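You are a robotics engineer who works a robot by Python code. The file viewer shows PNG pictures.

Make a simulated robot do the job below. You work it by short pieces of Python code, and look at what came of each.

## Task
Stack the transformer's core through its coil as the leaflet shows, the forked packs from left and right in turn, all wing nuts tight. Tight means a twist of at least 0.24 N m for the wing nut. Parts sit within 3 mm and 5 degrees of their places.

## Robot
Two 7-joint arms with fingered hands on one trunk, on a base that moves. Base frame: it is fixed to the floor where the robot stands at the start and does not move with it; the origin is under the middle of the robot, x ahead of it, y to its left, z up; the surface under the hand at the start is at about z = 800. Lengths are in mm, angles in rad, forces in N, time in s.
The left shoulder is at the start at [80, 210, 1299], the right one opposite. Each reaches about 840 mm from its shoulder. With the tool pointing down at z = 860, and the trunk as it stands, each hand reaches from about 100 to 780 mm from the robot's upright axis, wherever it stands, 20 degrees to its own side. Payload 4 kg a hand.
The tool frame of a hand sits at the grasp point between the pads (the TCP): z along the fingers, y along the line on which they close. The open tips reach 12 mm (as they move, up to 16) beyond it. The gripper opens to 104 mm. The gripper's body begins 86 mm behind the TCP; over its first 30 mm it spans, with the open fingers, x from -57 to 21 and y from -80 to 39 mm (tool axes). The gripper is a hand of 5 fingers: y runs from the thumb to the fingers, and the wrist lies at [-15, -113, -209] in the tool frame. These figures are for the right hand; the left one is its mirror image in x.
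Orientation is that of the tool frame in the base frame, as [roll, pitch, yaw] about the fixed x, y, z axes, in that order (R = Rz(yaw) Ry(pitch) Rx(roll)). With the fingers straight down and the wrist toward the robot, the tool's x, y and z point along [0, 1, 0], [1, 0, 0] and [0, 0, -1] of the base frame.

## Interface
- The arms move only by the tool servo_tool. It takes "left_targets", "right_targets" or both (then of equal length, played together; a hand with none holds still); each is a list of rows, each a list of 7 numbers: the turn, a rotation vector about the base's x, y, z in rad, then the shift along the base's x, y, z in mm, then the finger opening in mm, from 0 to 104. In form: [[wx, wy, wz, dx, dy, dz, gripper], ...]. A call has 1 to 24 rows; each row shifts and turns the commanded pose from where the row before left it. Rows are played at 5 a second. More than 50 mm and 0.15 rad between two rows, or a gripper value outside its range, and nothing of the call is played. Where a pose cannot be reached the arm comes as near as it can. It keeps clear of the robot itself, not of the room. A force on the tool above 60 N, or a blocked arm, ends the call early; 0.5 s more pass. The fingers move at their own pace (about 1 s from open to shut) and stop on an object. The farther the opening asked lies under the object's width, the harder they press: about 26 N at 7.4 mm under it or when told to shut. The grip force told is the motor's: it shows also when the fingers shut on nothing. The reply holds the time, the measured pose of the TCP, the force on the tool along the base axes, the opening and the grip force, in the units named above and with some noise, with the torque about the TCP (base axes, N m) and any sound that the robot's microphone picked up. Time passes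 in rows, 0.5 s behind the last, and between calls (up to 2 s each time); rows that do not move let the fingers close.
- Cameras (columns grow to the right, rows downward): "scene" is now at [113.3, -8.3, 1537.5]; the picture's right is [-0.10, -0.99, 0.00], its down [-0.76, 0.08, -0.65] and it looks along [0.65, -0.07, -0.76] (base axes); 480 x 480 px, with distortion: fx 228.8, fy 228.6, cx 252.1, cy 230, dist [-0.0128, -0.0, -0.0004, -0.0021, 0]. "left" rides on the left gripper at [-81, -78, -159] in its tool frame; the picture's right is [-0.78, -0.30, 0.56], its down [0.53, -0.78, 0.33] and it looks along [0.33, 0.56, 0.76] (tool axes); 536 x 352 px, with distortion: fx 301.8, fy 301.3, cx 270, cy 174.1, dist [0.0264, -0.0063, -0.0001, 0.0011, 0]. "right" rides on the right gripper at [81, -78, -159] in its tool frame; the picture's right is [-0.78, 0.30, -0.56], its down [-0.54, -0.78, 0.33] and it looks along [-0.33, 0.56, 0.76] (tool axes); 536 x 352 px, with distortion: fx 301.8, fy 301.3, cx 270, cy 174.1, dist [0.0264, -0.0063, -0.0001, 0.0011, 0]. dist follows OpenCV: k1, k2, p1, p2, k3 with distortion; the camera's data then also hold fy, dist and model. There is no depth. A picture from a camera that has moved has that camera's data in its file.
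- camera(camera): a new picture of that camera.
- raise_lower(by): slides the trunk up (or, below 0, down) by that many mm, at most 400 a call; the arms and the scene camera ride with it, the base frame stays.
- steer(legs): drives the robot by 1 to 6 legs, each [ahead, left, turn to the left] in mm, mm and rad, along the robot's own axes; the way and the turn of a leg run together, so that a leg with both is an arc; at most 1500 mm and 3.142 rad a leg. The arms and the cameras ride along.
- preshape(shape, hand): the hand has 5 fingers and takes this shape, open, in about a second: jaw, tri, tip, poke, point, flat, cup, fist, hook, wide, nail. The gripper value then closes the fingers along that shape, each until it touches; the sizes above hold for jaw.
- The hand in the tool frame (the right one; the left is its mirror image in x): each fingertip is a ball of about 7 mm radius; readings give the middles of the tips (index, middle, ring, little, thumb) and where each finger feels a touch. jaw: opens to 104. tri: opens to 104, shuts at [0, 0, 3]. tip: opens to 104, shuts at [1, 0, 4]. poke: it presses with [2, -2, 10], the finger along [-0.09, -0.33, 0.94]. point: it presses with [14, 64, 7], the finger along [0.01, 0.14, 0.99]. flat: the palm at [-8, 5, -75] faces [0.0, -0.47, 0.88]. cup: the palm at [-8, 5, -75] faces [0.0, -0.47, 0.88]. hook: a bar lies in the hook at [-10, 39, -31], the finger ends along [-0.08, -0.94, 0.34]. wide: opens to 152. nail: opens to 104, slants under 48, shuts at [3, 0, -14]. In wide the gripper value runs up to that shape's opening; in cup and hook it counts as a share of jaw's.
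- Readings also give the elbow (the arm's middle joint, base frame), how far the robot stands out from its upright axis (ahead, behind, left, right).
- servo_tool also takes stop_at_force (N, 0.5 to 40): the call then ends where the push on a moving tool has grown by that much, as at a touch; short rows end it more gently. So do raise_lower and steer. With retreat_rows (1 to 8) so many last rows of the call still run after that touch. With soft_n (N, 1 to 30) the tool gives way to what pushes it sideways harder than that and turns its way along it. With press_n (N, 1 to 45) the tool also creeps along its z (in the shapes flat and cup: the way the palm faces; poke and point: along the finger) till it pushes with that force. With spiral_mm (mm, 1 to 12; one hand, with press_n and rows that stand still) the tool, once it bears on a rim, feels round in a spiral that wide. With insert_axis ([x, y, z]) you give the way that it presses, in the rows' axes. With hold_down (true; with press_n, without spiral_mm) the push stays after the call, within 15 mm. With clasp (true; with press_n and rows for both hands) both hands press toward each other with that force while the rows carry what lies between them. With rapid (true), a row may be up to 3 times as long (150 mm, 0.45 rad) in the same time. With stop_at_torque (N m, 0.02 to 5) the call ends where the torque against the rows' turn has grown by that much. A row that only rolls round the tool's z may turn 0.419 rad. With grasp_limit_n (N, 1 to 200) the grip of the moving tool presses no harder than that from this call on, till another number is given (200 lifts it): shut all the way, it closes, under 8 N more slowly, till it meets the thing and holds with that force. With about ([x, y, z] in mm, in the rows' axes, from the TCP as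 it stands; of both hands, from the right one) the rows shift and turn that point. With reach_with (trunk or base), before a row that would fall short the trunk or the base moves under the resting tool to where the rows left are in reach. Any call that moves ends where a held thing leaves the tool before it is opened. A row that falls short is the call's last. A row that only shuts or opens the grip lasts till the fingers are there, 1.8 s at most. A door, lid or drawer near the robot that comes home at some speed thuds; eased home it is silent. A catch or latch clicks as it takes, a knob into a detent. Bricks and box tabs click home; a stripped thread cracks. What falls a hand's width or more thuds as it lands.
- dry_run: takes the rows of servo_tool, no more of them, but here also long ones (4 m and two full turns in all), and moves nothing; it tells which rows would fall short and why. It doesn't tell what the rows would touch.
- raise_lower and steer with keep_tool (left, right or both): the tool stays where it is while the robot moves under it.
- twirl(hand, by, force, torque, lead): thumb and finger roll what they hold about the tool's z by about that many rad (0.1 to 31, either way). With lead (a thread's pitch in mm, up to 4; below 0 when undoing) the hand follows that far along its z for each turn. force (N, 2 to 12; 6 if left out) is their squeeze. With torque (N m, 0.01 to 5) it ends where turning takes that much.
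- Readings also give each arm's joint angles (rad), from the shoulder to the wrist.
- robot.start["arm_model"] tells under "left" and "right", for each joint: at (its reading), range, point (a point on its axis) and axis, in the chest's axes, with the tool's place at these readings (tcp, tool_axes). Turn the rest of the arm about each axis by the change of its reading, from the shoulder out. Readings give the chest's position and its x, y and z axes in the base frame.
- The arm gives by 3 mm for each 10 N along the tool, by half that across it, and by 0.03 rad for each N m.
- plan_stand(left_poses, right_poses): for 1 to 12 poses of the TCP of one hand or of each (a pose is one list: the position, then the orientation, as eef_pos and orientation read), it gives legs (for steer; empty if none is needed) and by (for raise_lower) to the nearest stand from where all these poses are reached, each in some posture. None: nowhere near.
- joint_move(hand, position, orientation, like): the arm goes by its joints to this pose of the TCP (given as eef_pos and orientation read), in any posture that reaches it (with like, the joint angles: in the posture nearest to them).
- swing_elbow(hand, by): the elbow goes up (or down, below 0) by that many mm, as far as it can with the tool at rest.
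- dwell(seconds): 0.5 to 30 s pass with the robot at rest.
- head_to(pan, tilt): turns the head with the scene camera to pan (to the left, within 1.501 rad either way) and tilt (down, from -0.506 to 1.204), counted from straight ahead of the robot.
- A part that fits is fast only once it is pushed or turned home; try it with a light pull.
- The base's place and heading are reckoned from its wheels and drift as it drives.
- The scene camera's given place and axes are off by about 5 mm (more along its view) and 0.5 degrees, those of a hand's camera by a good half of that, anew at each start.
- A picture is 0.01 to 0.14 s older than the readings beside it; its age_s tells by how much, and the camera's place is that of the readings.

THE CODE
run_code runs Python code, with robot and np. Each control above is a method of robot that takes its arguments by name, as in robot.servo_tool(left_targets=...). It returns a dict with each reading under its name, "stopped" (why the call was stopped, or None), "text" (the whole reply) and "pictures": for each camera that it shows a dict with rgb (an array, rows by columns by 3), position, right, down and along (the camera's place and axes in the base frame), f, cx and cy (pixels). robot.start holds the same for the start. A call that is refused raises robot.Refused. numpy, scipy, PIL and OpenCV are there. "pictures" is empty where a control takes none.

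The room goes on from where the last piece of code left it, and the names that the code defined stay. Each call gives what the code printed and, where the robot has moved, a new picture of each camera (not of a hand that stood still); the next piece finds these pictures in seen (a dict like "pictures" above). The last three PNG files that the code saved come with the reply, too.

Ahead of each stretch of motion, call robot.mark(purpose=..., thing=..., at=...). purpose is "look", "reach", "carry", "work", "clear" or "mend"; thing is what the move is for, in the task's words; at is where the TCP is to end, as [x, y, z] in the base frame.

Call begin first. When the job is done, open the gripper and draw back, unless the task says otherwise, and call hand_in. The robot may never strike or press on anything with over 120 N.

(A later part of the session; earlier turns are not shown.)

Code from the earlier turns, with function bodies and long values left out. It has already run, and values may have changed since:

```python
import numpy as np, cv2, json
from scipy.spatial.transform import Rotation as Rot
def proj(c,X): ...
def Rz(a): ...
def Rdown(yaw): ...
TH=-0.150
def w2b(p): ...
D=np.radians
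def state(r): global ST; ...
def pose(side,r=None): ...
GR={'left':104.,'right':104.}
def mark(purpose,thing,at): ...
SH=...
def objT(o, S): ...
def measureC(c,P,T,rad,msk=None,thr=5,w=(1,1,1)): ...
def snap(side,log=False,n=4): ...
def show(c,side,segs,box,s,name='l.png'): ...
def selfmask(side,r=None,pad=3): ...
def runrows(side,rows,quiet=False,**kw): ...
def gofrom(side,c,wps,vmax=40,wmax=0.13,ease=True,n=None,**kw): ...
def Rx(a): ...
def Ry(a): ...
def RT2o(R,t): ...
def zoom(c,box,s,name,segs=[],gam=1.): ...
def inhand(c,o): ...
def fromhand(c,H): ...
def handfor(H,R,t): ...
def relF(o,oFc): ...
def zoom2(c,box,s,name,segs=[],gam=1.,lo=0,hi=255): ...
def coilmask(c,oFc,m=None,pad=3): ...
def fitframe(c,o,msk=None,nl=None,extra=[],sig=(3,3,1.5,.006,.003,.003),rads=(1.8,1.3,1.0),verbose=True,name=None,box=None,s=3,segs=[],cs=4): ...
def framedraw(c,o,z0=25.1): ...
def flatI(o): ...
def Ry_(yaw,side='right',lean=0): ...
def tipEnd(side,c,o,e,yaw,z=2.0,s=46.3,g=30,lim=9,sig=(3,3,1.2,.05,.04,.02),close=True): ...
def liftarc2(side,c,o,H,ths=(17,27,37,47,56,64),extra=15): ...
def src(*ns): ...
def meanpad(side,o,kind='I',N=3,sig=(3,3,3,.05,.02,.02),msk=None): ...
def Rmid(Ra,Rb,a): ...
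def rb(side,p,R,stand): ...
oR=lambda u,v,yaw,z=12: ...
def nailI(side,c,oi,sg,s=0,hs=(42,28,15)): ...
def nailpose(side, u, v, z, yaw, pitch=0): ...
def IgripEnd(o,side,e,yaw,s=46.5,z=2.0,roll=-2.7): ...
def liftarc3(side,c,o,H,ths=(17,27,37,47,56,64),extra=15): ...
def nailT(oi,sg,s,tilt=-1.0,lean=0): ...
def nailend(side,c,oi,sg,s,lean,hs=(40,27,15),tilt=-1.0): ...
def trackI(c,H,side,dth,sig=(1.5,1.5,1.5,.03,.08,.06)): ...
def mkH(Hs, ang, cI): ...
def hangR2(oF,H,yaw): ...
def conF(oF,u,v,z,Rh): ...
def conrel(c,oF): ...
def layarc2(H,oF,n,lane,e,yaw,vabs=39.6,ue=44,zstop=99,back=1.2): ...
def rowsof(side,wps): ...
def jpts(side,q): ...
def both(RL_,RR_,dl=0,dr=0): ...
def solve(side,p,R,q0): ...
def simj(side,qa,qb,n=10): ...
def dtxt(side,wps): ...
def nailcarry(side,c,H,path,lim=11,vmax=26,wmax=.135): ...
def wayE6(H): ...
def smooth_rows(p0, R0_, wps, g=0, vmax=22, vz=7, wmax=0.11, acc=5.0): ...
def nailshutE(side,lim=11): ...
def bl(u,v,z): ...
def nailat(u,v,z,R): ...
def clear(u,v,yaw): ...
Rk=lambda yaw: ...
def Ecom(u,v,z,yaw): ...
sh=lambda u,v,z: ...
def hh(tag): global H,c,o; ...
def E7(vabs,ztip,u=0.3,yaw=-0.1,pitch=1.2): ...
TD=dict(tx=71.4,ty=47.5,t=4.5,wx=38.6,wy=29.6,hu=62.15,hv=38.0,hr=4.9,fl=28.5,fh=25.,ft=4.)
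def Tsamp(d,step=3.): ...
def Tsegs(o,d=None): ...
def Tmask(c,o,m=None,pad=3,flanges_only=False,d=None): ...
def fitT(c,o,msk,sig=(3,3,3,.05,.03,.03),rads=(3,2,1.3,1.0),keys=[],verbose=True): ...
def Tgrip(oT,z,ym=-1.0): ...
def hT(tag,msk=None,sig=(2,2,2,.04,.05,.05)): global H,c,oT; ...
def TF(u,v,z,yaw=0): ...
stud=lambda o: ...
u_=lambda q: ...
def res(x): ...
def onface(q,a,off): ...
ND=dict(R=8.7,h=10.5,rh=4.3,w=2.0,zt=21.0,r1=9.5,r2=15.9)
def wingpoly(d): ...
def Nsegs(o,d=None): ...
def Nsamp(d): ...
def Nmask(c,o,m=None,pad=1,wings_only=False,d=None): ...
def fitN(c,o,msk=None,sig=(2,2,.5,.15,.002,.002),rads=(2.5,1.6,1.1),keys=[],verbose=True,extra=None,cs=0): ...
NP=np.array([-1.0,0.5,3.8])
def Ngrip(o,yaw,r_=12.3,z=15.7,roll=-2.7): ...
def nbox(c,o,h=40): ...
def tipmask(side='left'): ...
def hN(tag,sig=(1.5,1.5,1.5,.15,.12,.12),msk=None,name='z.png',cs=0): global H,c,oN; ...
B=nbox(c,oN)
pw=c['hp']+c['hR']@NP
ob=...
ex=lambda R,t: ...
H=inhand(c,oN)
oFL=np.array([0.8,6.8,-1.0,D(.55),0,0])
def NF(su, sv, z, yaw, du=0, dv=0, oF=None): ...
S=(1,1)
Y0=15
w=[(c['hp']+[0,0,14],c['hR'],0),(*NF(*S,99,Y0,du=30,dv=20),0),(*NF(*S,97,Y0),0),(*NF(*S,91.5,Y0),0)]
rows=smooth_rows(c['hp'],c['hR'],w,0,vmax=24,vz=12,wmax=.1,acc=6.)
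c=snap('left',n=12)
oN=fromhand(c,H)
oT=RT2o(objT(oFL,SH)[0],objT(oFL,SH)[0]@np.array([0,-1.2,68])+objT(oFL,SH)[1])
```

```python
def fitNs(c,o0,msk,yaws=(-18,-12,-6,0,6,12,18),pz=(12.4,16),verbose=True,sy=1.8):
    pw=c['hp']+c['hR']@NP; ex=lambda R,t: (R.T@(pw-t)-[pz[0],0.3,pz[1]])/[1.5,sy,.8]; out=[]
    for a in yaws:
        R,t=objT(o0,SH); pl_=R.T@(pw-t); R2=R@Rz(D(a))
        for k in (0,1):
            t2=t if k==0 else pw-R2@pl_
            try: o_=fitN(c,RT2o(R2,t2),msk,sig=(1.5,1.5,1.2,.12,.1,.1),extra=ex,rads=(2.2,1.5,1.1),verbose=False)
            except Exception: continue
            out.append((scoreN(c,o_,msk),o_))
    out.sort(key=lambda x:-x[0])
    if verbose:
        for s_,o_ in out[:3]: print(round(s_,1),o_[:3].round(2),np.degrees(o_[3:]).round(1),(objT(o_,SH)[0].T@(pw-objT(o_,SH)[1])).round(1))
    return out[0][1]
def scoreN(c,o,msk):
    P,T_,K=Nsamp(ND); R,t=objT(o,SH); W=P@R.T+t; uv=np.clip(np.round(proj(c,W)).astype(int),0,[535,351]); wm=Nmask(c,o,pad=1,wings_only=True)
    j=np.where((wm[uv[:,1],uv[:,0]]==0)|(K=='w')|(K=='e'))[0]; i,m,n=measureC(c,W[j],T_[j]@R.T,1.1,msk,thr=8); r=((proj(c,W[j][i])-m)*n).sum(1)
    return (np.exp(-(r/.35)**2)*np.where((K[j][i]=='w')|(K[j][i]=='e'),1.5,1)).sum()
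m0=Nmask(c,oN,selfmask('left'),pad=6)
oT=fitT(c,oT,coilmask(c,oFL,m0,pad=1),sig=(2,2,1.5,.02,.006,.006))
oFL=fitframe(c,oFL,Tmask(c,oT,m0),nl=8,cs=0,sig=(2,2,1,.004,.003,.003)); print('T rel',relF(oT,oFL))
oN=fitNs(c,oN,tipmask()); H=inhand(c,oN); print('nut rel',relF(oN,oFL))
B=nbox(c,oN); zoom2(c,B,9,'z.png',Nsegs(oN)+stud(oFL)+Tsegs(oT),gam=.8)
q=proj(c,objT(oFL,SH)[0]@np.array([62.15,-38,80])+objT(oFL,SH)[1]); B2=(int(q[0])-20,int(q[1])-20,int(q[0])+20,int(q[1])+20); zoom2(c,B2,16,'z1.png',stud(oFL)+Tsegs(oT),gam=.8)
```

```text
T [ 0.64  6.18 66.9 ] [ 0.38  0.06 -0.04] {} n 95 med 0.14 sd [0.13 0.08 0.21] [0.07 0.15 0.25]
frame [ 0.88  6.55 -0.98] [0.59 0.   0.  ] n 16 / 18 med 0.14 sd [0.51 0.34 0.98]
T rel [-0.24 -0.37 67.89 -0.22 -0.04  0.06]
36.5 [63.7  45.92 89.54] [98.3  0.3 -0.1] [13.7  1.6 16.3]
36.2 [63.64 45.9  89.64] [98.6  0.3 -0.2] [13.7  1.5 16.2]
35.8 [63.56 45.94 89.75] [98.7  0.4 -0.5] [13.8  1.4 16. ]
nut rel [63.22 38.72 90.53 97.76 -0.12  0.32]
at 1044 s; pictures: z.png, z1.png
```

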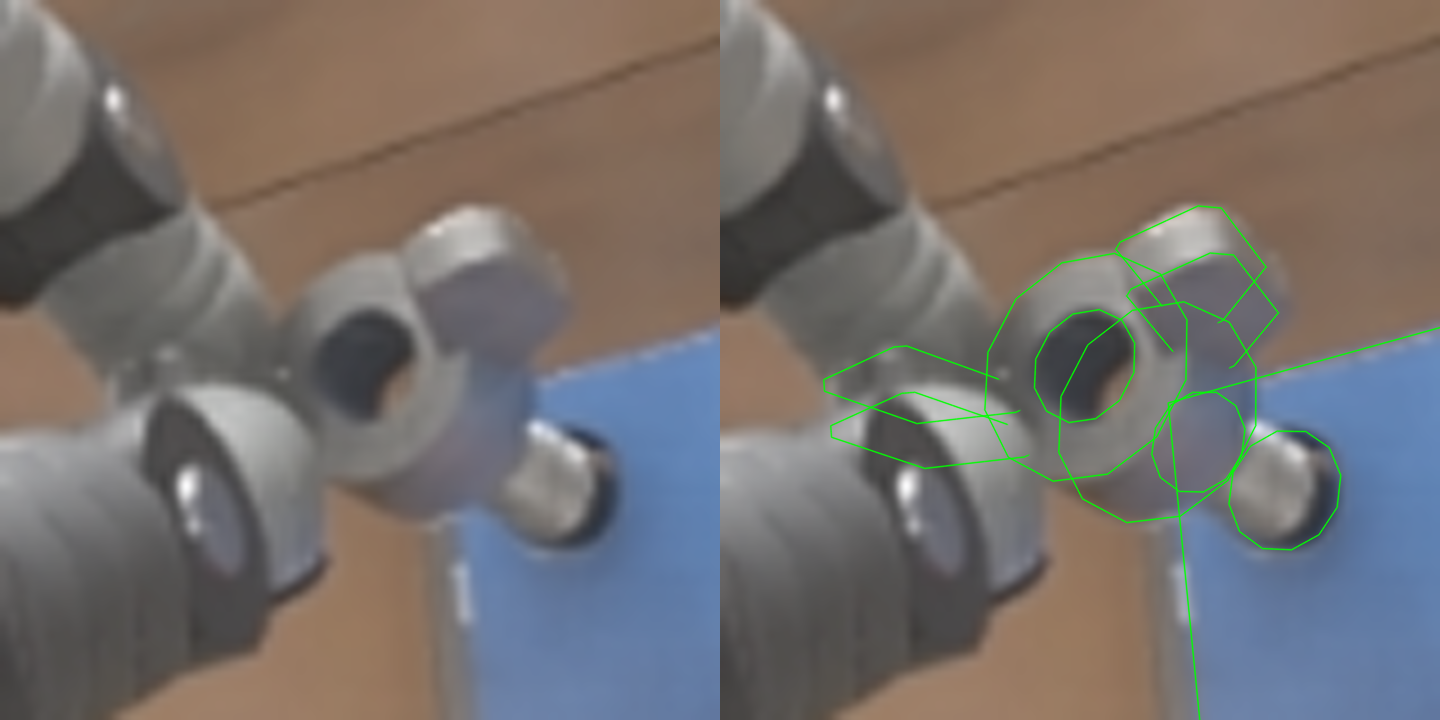

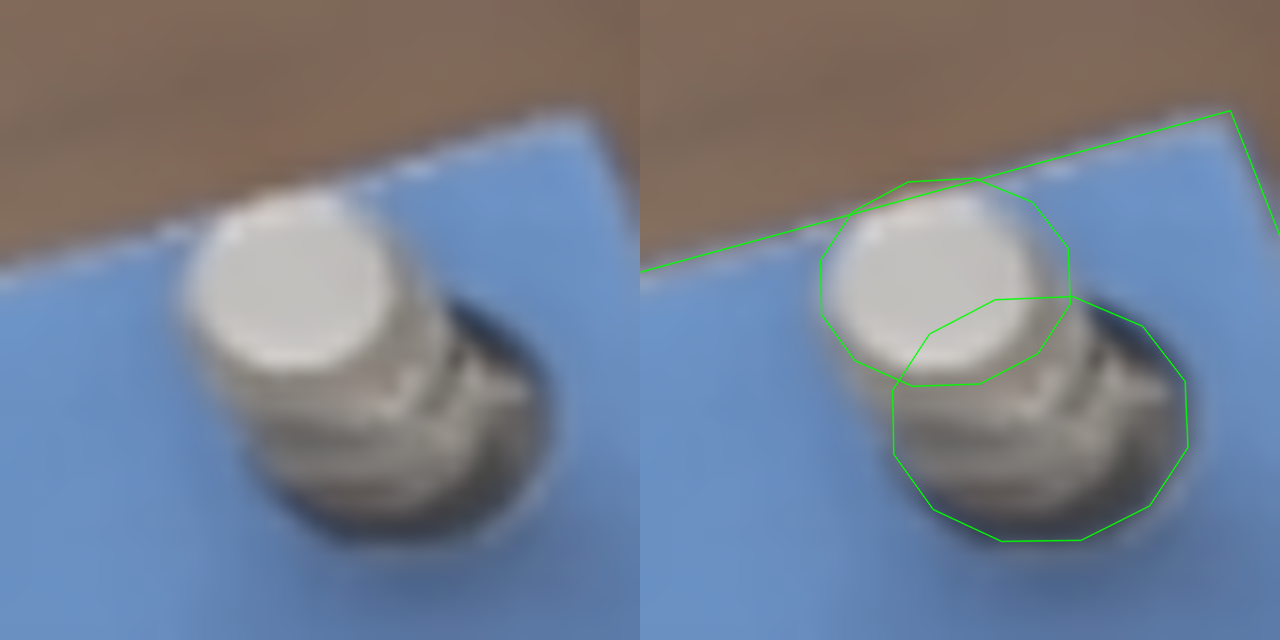

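```python
TOFF=np.array([0.15,0.8,-67.9])
def FfromT(oT):
    R,t=objT(oT,SH); Rf=Rz(TH+oT[3]+D(.1))@Rot.from_rotvec([oT[4],oT[5],0]).as_matrix(); return RT2o(Rf,t+R@TOFF)
def lookN(name='z.png',yaws=(-8,0,8),held=True,o0=None,others=[]):
    global c,oT,oFL,oN,H
    c=snap('left',n=12); oN=fromhand(c,H) if o0 is None else o0; m0=Nmask(c,oN,selfmask('left'),pad=6)
    for o_ in others: m0=Nmask(c,o_,m0,pad=4)
    oT=fitT(c,oT,coilmask(c,oFL,m0,pad=1),sig=(2,2,1.5,.02,.006,.006),verbose=False); oFL=FfromT(oT)
    oN=fitNs(c,oN,tipmask(),yaws=yaws); H=inhand(c,oN); q=relF(oN,oFL); print('nut off stud',(q[:3]-[S[0]*62.15,S[1]*38,0]).round(2),'ypr',q[3:].round(1),'F',ST['left_ft_force'],ST['left_moment'],'w',ST['left_gripper_width'],ST['left_gripper_force'])
    zoom2(c,nbox(c,oN),9,name,Nsegs(oN)+stud(oFL),gam=.8)
def handyaw(c): y=c['hR'][:,1]; return np.degrees(np.arctan2(y[1],y[0])-TH)
def Nto(z,dyaw=0,du=0,dv=0,level=1.):
    # from the hold as measured: the nut upright on the stud's axis, turned by dyaw
    RF,tF=objT(oFL,SH); q=relF(oN,oFL); return handfor(H,RF@Rz(D(q[3]+dyaw))@Ry(D(q[4]*(1-level)))@Rx(D(q[5]*(1-level))),RF@np.array([S[0]*62.15+du,S[1]*38+dv,z])+tF)
oFL=FfromT(oT)
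r=gofrom('left',c,[(*Nto(89),0),(*Nto(87),0)],vmax=2,stop_at_force=2,quiet=True); print(r['stopped'])
lookN()
```

```text
None
40.9 [63.68 45.1  87.77] [107.4   0.1  -0.5] [14.6  1.2 16. ]
40.8 [63.84 45.26 87.53] [107.7  -0.1  -0.6] [14.6  1.3 16.2]
31.1 [63.69 45.1  87.8 ] [92.9  0.1 -0.6] [13.9  4.8 16. ]
nut off stud [ 1.96 -0.3  86.05] ypr [106.6  -0.1   0.4] F [-0.4, 0.0, 0.0] [0.01, 0.02, -0.02] w 1.7 13.0
at 1045 s; pictures: scene, left, z.png
```

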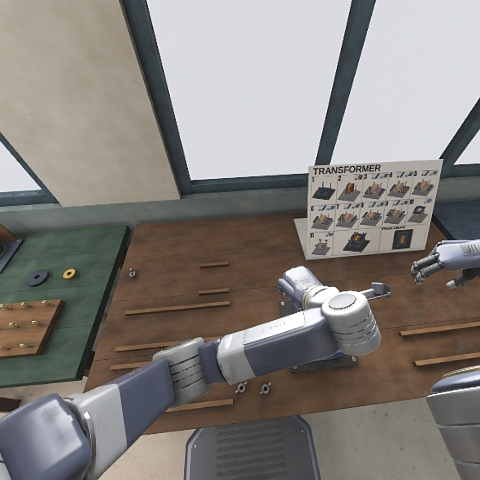

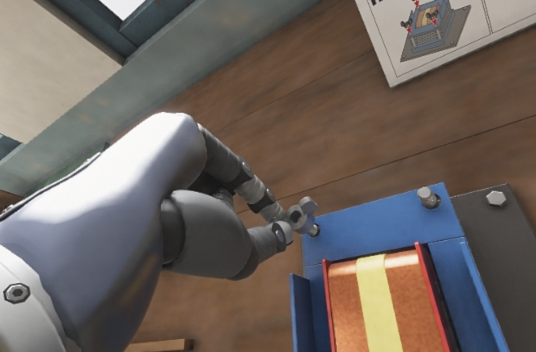

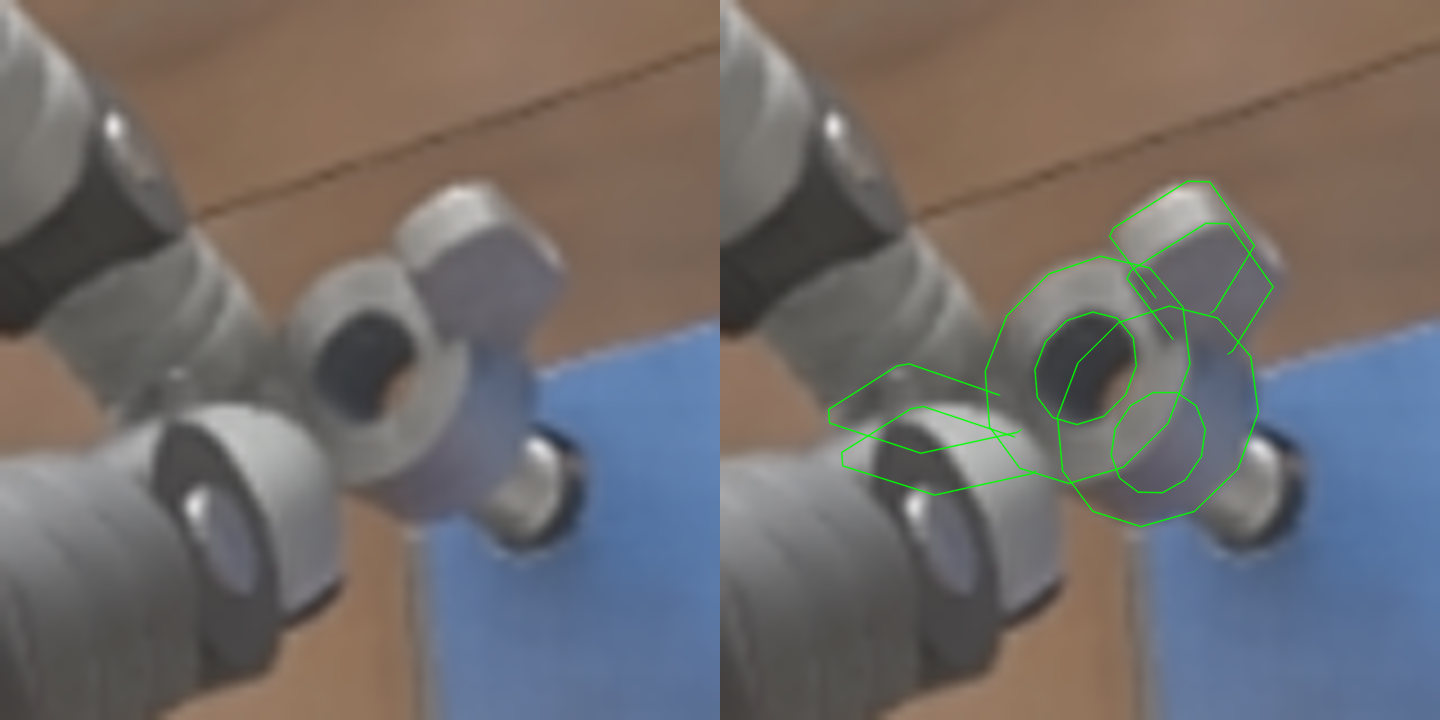

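```python
r=gofrom('left',c,[(*Nto(86.6),0)],vmax=2,grasp_limit_n=7,quiet=True); print(r['stopped'])
lookN()
```

```text
None
42.2 [64.56 47.86 88.02] [115.2  -3.6  -2. ] [14.   0.6 15.9]
42.1 [64.39 47.67 88.28] [114.9  -3.4  -1.9] [14.1  0.5 15.6]
34.9 [64.39 47.31 88.5 ] [99.2 -3.2 -1.2] [13.3  4.1 15.8]
nut off stud [ 1.24  1.88 87.13] ypr [114.5  -1.7  -3.4] F [0.2, 0.4, -1.2] [-0.01, -0.03, 0.05] w 0.0 7.2
at 1046 s; pictures: scene, z.png
```

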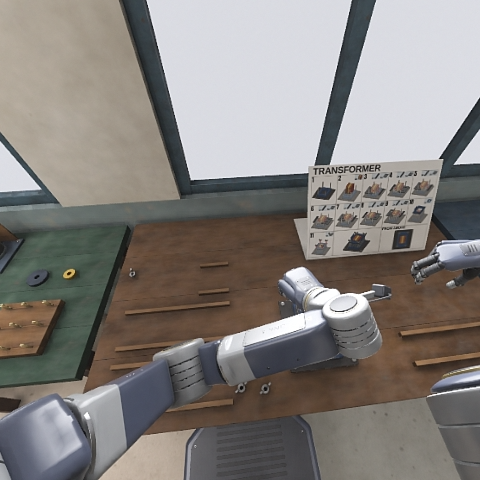

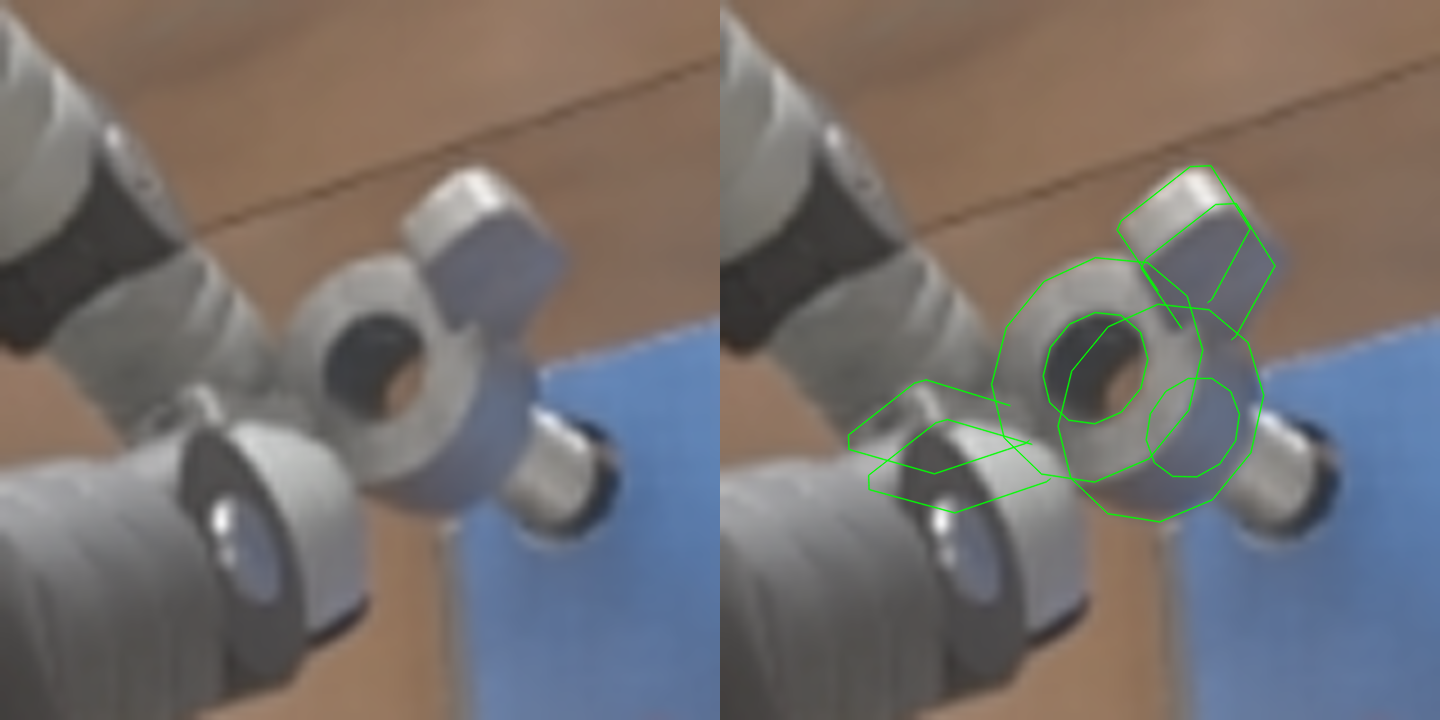

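```python
r=gofrom('left',c,[(*Nto(86.5,du=-.4),0),(*Nto(84.3,du=-.5),0)],vmax=1.6,wmax=.04,stop_at_force=2,quiet=True); print(r['stopped'],r.get('left_touch'),[l for l in r['text'].split('\n') if 'sound' in l or 'click' in l])
lookN()
```

```text
None [[-2.1, 3.3, 4.6], None, None, None, [-0.8, -0.7, 3.0]] []
44.3 [60.49 44.68 85.26] [113.8  -0.1  -0.2] [13.7  0.8 16.1]
44.3 [60.49 44.68 85.26] [113.8  -0.1  -0.2] [13.7  0.8 16.1]
43.5 [60.5  44.63 85.27] [113.5   0.   -0. ] [13.7  0.9 16.1]
nut off stud [-3.88 -2.04 89.47] ypr [113.2   0.   -0.1] F [-0.1, 0.1, -0.6] [0.0, 0.0, 0.01] w 0.0 6.8
at 1047 s; pictures: scene, left, z.png
```

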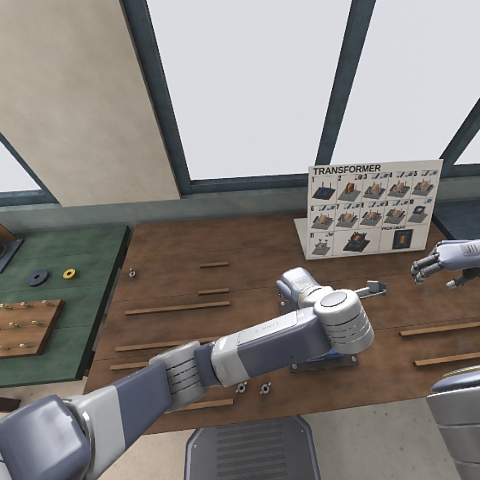

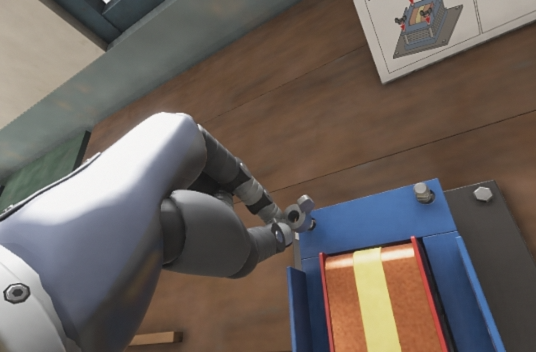

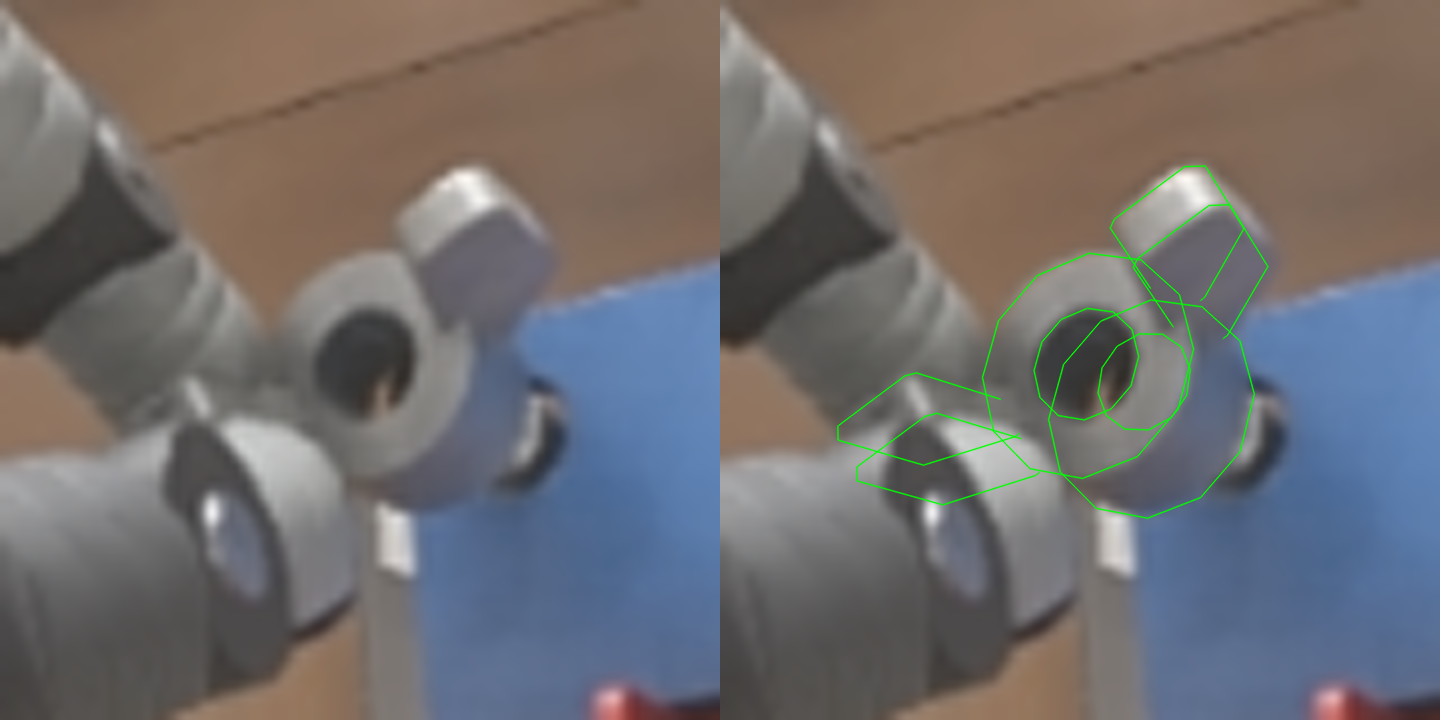

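```python
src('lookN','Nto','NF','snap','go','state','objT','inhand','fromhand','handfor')
c=snap('left',n=8)
msk=Nmask(c,oN,tipmask(),pad=3)
import inspect
```

```text
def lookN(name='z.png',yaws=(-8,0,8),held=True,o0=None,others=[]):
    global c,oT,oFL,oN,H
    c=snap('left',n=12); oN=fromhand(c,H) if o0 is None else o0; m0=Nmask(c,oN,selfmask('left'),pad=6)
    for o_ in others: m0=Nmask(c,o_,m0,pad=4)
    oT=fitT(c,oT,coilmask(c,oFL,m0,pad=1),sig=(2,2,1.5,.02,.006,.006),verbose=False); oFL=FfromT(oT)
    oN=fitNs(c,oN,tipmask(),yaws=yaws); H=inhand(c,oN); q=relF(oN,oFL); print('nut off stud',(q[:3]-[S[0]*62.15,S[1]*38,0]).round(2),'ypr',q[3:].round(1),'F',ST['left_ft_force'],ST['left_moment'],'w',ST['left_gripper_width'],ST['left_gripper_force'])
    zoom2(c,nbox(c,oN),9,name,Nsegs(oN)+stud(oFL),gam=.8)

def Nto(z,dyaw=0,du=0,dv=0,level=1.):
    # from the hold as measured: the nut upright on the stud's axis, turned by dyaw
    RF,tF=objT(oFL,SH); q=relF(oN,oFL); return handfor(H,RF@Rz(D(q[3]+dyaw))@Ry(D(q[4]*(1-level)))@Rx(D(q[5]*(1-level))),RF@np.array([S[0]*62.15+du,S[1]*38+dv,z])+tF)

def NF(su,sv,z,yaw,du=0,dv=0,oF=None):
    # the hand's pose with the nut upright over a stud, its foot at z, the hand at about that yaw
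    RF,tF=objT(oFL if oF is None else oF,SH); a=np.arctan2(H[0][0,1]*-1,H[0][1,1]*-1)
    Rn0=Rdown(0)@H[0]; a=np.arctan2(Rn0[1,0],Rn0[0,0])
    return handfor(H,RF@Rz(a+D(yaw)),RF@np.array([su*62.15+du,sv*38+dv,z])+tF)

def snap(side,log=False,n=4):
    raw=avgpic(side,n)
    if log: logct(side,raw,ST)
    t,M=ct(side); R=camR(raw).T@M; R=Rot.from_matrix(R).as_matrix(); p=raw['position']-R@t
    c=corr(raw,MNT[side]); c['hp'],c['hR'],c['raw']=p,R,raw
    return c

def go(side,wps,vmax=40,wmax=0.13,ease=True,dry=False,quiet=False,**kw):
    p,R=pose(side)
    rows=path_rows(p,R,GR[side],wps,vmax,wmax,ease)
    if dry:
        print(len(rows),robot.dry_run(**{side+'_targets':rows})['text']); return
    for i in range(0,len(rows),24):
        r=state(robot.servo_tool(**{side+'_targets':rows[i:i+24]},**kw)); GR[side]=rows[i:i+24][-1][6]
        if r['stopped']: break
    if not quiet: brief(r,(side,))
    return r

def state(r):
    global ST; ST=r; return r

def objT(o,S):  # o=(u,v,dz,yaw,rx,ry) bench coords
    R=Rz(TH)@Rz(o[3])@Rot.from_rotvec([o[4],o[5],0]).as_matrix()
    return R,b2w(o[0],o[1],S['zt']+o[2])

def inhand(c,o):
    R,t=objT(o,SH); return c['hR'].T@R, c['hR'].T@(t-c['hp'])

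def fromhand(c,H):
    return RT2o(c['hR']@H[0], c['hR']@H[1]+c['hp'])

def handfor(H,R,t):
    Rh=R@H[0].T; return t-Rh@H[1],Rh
at 1047 s; pictures: none, as the robot has not moved
```

```python
c=snap('left',n=12)
m0=Nmask(c,oN,selfmask('left'),pad=6)
oFn=np.array([0.8,6.9,-1,D(.5),0,0]); res=[]
for du in (-1.5,0,1.5,3):
  for dv in (-1.5,0,1.5):
    o_=np.array([0.64+du,6.2+dv,66.9,D(.38),0,0])
    try:
        x=fitT(c,o_,coilmask(c,oFn,m0,pad=1),sig=(2,2,1.5,.02,.006,.006),verbose=True)
    except Exception as e: print(e)
im=c['rgb']
print(im.shape)
o_=np.array([0.64,6.2,66.9,D(.38),0,0])
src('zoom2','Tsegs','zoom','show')
```

```text
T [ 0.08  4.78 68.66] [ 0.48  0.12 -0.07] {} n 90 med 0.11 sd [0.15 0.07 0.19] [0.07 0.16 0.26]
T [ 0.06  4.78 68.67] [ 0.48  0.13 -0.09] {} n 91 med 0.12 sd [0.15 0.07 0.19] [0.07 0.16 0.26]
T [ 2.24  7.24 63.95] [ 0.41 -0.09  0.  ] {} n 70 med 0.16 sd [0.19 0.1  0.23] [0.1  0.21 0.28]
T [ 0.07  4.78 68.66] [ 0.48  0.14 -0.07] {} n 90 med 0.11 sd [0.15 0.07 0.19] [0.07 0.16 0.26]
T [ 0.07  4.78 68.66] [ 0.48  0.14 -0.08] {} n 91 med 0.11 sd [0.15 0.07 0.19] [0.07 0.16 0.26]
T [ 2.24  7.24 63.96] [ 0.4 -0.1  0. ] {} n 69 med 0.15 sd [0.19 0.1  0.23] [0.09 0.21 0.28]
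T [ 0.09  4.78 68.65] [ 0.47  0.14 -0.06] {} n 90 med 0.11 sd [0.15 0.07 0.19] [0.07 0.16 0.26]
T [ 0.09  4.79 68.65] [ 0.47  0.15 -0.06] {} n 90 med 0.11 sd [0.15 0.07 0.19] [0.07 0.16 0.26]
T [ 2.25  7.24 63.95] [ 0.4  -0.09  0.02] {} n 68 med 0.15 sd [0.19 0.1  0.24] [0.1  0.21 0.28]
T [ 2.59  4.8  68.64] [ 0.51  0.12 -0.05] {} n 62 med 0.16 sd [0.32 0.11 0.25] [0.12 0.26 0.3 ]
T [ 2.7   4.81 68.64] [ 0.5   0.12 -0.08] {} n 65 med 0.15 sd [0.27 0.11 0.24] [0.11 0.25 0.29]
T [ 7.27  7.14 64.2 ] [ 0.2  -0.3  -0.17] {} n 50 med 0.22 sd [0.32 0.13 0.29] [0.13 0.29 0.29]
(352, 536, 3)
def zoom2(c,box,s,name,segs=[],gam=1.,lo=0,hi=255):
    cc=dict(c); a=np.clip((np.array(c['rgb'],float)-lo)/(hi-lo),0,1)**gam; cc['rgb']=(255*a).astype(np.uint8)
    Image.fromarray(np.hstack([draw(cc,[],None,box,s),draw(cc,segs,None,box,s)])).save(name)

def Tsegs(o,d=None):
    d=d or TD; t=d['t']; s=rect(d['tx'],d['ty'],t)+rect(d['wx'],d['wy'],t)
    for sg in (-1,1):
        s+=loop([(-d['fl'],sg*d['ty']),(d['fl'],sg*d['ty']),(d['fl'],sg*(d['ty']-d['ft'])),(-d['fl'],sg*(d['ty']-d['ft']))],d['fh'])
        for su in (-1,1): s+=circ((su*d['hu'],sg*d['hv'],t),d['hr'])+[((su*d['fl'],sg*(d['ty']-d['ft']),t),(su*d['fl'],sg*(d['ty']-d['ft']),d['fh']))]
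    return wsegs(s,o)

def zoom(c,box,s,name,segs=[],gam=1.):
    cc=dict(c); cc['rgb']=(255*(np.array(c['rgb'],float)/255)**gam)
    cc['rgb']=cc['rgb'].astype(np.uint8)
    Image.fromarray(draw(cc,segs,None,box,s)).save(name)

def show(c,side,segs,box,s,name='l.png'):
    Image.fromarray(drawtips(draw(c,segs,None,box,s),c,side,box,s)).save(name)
at 1047 s; pictures: none, as the robot has not moved
```

```python
oT=fitT(c,np.array([0.1,4.8,68.6,D(.48),0,0]),coilmask(c,oFn,m0,pad=1),sig=(2,2,1.5,.02,.006,.006)); oFL=FfromT(oT)
oN=fitNs(c,oN,tipmask()); H=inhand(c,oN); q=relF(oN,oFL); print('nut off stud',(q[:3]-[S[0]*62.15,S[1]*38,0]).round(2),q[3:].round(1))
zoom2(c,nbox(c,oN),9,'z.png',Nsegs(oN)+stud(oFL),gam=.8)
zoom(c,(0,0,536,352),2,'l.png',Tsegs(oT)+stud(oFL)+Nsegs(oN),gam=.8)
print(oT,oFL,ST['left_ft_force'],c['hp'],w2b(c['hp']))
```

```text
T [ 0.06  4.77 68.69] [ 0.48  0.11 -0.05] {} n 90 med 0.12 sd [0.15 0.07 0.19] [0.07 0.16 0.26]
43.7 [60.51 44.72 85.23] [113.7  -0.1  -0.3] [13.7  0.8 16.1]
43.6 [60.54 44.76 85.19] [113.9  -0.2  -0.3] [13.7  0.8 16.2]
43.6 [60.54 44.76 85.19] [113.9  -0.2  -0.3] [13.7  0.8 16.2]
nut off stud [-1.44  0.57 84.3 ] [113.2  -0.2  -0. ]
[ 0.06  4.77 68.69  0.01  0.   -0.  ] [ 0.27  5.7   0.8   0.01  0.   -0.  ] [-0.1, 0.1, -0.6] [767.22 -95.72 905.1 ] [ 53.17  57.87 905.1 ]
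at 1047 s; pictures: z.png, l.png
```

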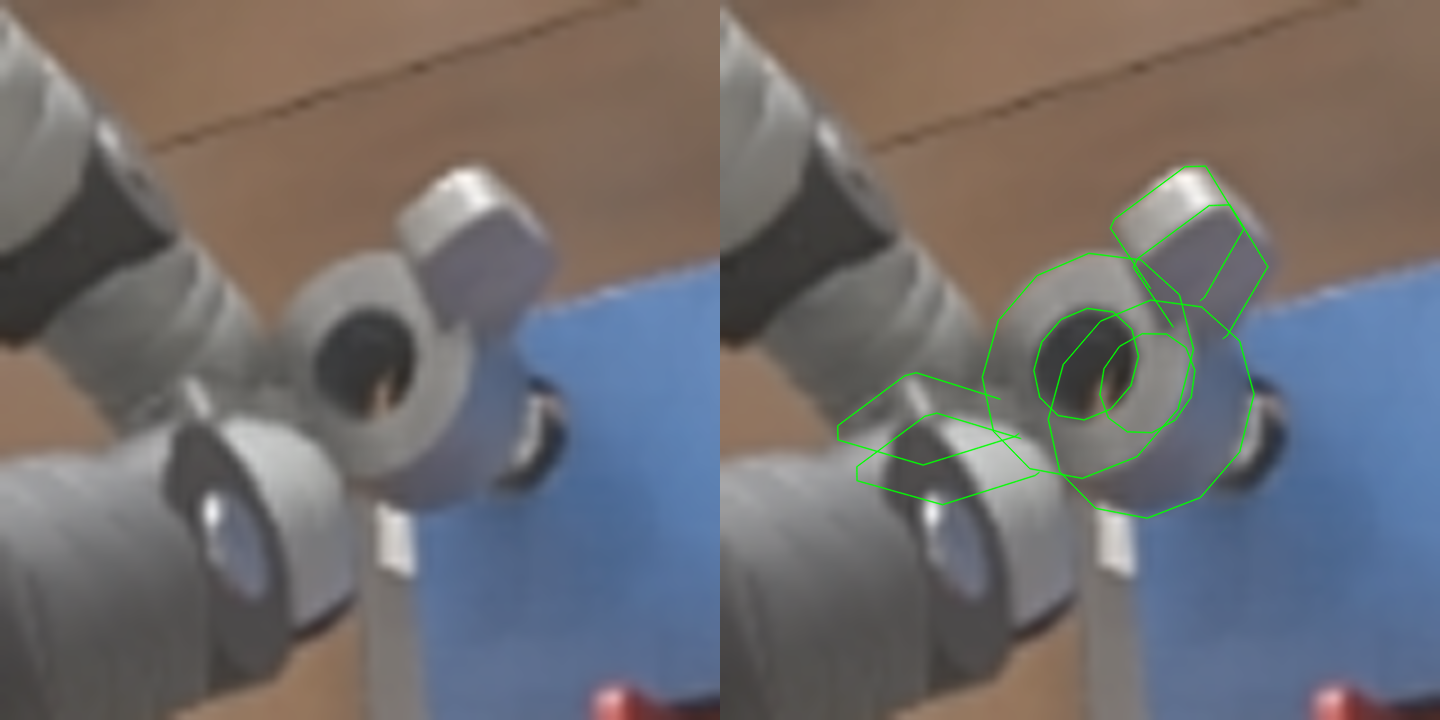

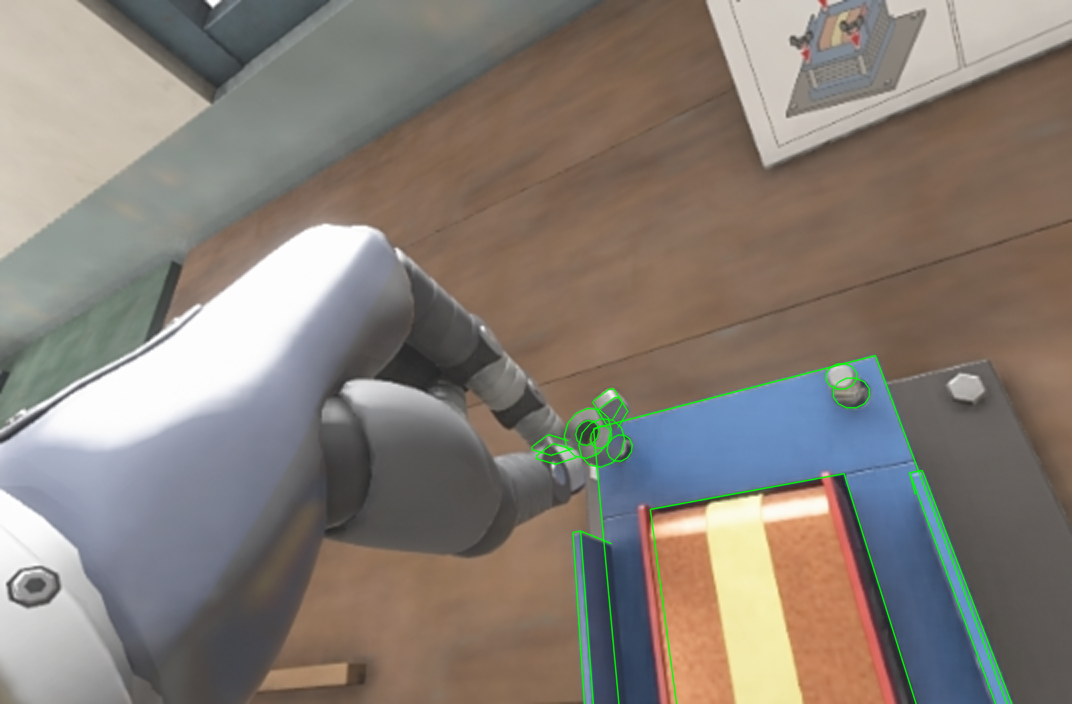

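```python
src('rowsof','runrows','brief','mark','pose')
p0,R0=pose('left'); print(p0,c['hp'],np.degrees(Rot.from_matrix(c['hR']@R0.T).as_rotvec()))
```

```text
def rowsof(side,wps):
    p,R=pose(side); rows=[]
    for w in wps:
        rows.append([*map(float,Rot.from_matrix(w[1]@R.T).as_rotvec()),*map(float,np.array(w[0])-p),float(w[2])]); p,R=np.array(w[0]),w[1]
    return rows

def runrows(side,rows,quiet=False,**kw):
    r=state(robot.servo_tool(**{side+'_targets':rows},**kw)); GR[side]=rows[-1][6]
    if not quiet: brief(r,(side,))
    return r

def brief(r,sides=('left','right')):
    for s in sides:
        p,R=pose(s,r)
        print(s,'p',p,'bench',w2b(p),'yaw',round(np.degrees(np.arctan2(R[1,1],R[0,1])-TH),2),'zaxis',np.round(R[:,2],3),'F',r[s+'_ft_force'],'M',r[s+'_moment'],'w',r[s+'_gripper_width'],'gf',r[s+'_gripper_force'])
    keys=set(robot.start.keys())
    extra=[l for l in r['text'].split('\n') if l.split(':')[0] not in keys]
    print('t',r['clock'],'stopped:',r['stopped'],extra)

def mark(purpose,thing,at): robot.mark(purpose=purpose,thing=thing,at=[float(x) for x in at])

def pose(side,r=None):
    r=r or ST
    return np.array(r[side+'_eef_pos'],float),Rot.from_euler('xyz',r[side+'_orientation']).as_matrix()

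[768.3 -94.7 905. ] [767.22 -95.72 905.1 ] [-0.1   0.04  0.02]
at 1047 s; pictures: none, as the robot has not moved
```

```python
print(GR)
d=Rz(TH)@np.array([1.6,-0.3,0]); p0,R0=pose('left')
mark('carry','wing nut',p0+d-[0,0,3])
g=GR['left']
rows=[[0,0,0,*d*0.5,g],[0,0,0,*d*0.5,g]]+[[0,0,0,0,0,-0.75,g]]*4
r=runrows('left',[[float(x) for x in row] for row in rows],stop_at_force=2)
def lookN(name='z.png',yaws=(-8,0,8),o0=None,others=[],fitnut=True):
    global c,oT,oFL,oN,H
    c=snap('left',n=12); oN=fromhand(c,H) if o0 is None else o0; m0=Nmask(c,oN,selfmask('left'),pad=6)
    for o_ in others: m0=Nmask(c,o_,m0,pad=4)
    m1=coilmask(c,oFL,m0,pad=1); oT=fitTs(c,oT,m1); oFL=FfromT(oT)
    if fitnut:
        oN=fitNs(c,oN,tipmask(),yaws=yaws); H=inhand(c,oN)
    q=relF(oN,oFL); print('nut off stud',(q[:3]-[S[0]*62.15,S[1]*38,0]).round(2),'ypr',q[3:].round(1),'F',ST['left_ft_force'],ST['left_moment'],'w',ST['left_gripper_width'],ST['left_gripper_force'])
    zoom2(c,nbox(c,oN),9,name,Nsegs(oN)+stud(oFL),gam=.8)
def scoreT(c,o,msk):
    P,T_,K=Tsamp(TD); R,t=objT(o,SH); W=P@R.T+t; uv=np.round(proj(c,W)).astype(int); ok=(uv[:,0]>=0)&(uv[:,0]<536)&(uv[:,1]>=0)&(uv[:,1]<352)
    fm=Tmask(c,o,pad=2,flanges_only=True); j=np.where(ok)[0]; ok[j]=(fm[uv[j,1],uv[j,0]]==0)|(K[j]=='f'); j=np.where(ok)[0]
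    i,m,n=measureC(c,W[j],T_[j]@R.T,1.0,msk,w=(.2,.5,2)); r=((proj(c,W[j][i])-m)*n).sum(1); return np.exp(-(r/.3)**2).sum()
def fitTs(c,o,msk,offs=((0,0),(1.5,0),(-1.5,0),(0,1.5),(0,-1.5),(0,-3),(0,3))):
    out=[]
    for du,dv in offs:
        o_=np.array(o,float); o_[:2]+=[du,dv]; o_[4:]=0
        try: x=fitT(c,o_,msk,sig=(2,2,1.5,.02,.006,.006),verbose=False); out.append((scoreT(c,x,msk),x))
        except Exception as e: pass
    out.sort(key=lambda a:-a[0]); print('T',round(out[0][0],1),out[0][1][:3].round(2),np.degrees(out[0][1][3:]).round(2),'| others',[round(a[0]) for a in out[1:]]); return out[0][1]
lookN()
```

```text
{'left': 0.0, 'right': 60}
left p [770.9 -96.2 901.2] bench [ 56.88  57.95 901.2 ] yaw 15.84 zaxis [ 0.07 -0.06 -1.  ] F [0.1, 0.4, 0.2] M [-0.02, 0.01, -0.02] w 0.0 gf 7.3
t 1048.7 stopped: None ['left_touch: [[-1.2, 3.0, 3.6], -, -, -, [-0.7, -1.3, 3.0]]', "left joints allow a turn about the tool's z of: [4.538, -0.175]", 'stops so far: 1']
T 49.8 [ 2.08  6.67 67.8 ] [ 0.47  0.07 -0.01] | others [50, 36, 36, 35, 29, 12]
43.4 [64.15 45.98 80.03] [109.9   0.   -0.2] [13.3  1.1 16.1]
43.4 [64.18 46.03 79.98] [110.   -0.1  -0.2] [13.2  1.1 16.2]
43.4 [64.18 46.03 79.98] [110.   -0.1  -0.2] [13.2  1.1 16.2]
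nut off stud [ 0.15 -0.08 80.07] ypr [109.3  -0.1   0.1] F [0.1, 0.4, 0.2] [-0.02, 0.01, -0.02] w 0.0 7.3
at 1049 s; pictures: scene, left, z.png
```

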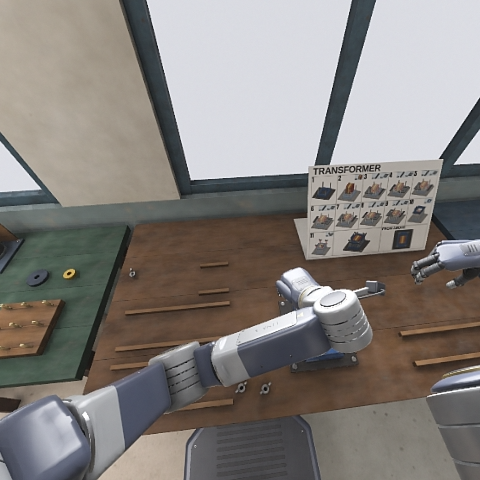

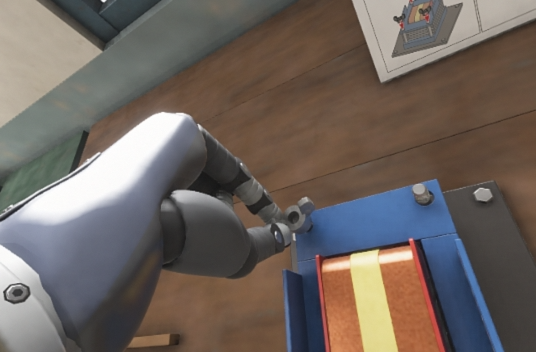

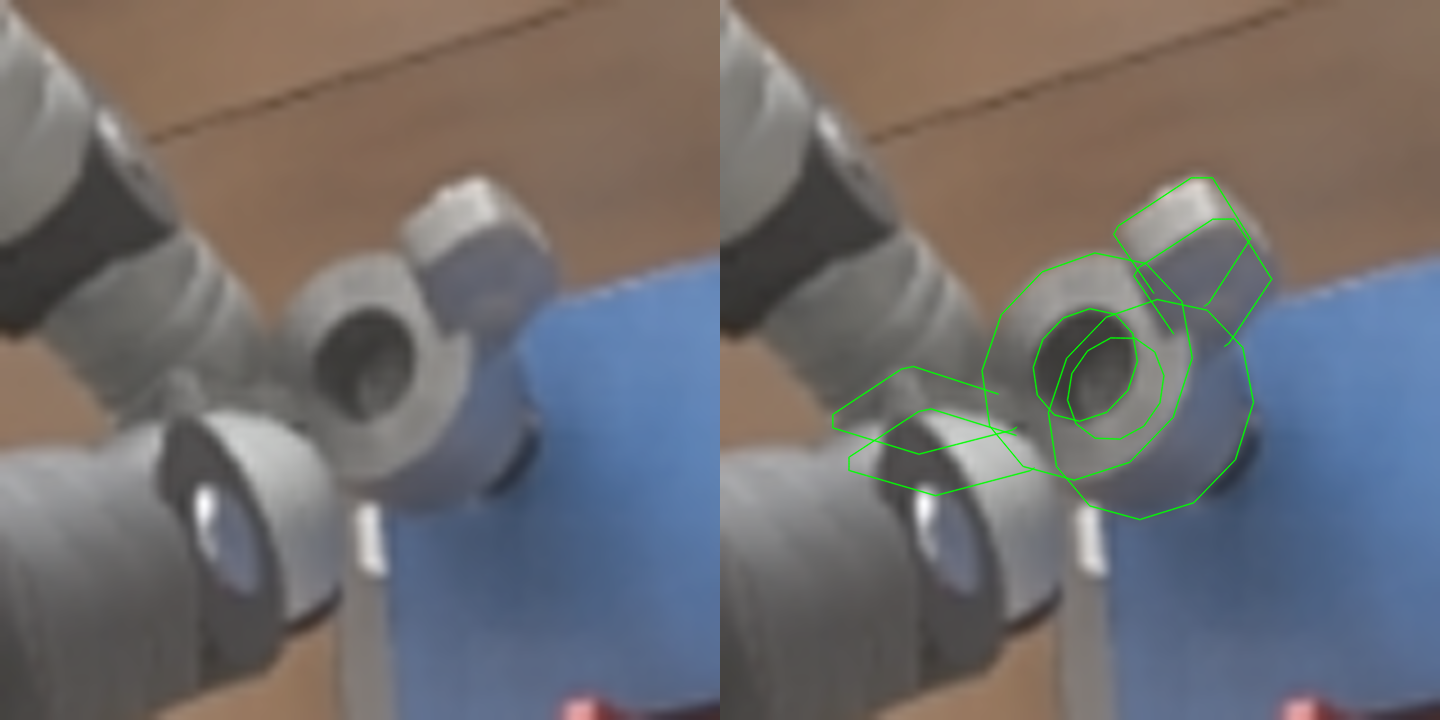

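```python
p0,R0=pose('left'); mark('carry','wing nut',p0-[0,0,5])
rows=[[0,0,0,0,0,-1.0,0.]]*6
r=runrows('left',rows,stop_at_force=2)
lookN()
```

```text
left p [770.7 -95.7 897.2] bench [ 56.61  58.42 897.2 ] yaw 15.9 zaxis [ 0.07 -0.06 -1.  ] F [1.7, -0.6, -0.8] M [-0.01, 0.02, -0.01] w 0.0 gf 7.1
t 1050.7 stopped: stopped in row 6 (left hand): the force on the tool changed by as much as was asked; the commanded pose now lies on the row's line, as far along as the tool got ['left_touch: [[-2.6, 4.0, 3.8], -, -, -, [0.0, -1.3, 2.2]]', "left joints allow a turn about the tool's z of: [4.538, -0.175]", 'stops so far: 1', "stopped in row 6 (left hand): the force on the tool changed by as much as was asked; the commanded pose now lies on the row's line, as far along as the tool got"]
T 57.9 [ 1.45  7.1  68.84] [ 0.46  0.12 -0.04] | others [58, 58, 58, 36, 36, 28]
39.7 [63.81 46.89 76.72] [108.7   0.2   0.1] [13.1  1.2 16.1]
39.7 [63.87 46.86 76.68] [108.7  -0.    0.5] [13.   1.2 16.2]
39.7 [63.87 46.86 76.68] [108.7  -0.    0.5] [13.   1.2 16.2]
nut off stud [ 0.44  0.39 75.66] ypr [108.1   0.3   0.3] F [1.7, -0.6, -0.8] [-0.01, 0.02, -0.01] w 0.0 7.1
at 1051 s; pictures: scene, left, z.png
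```

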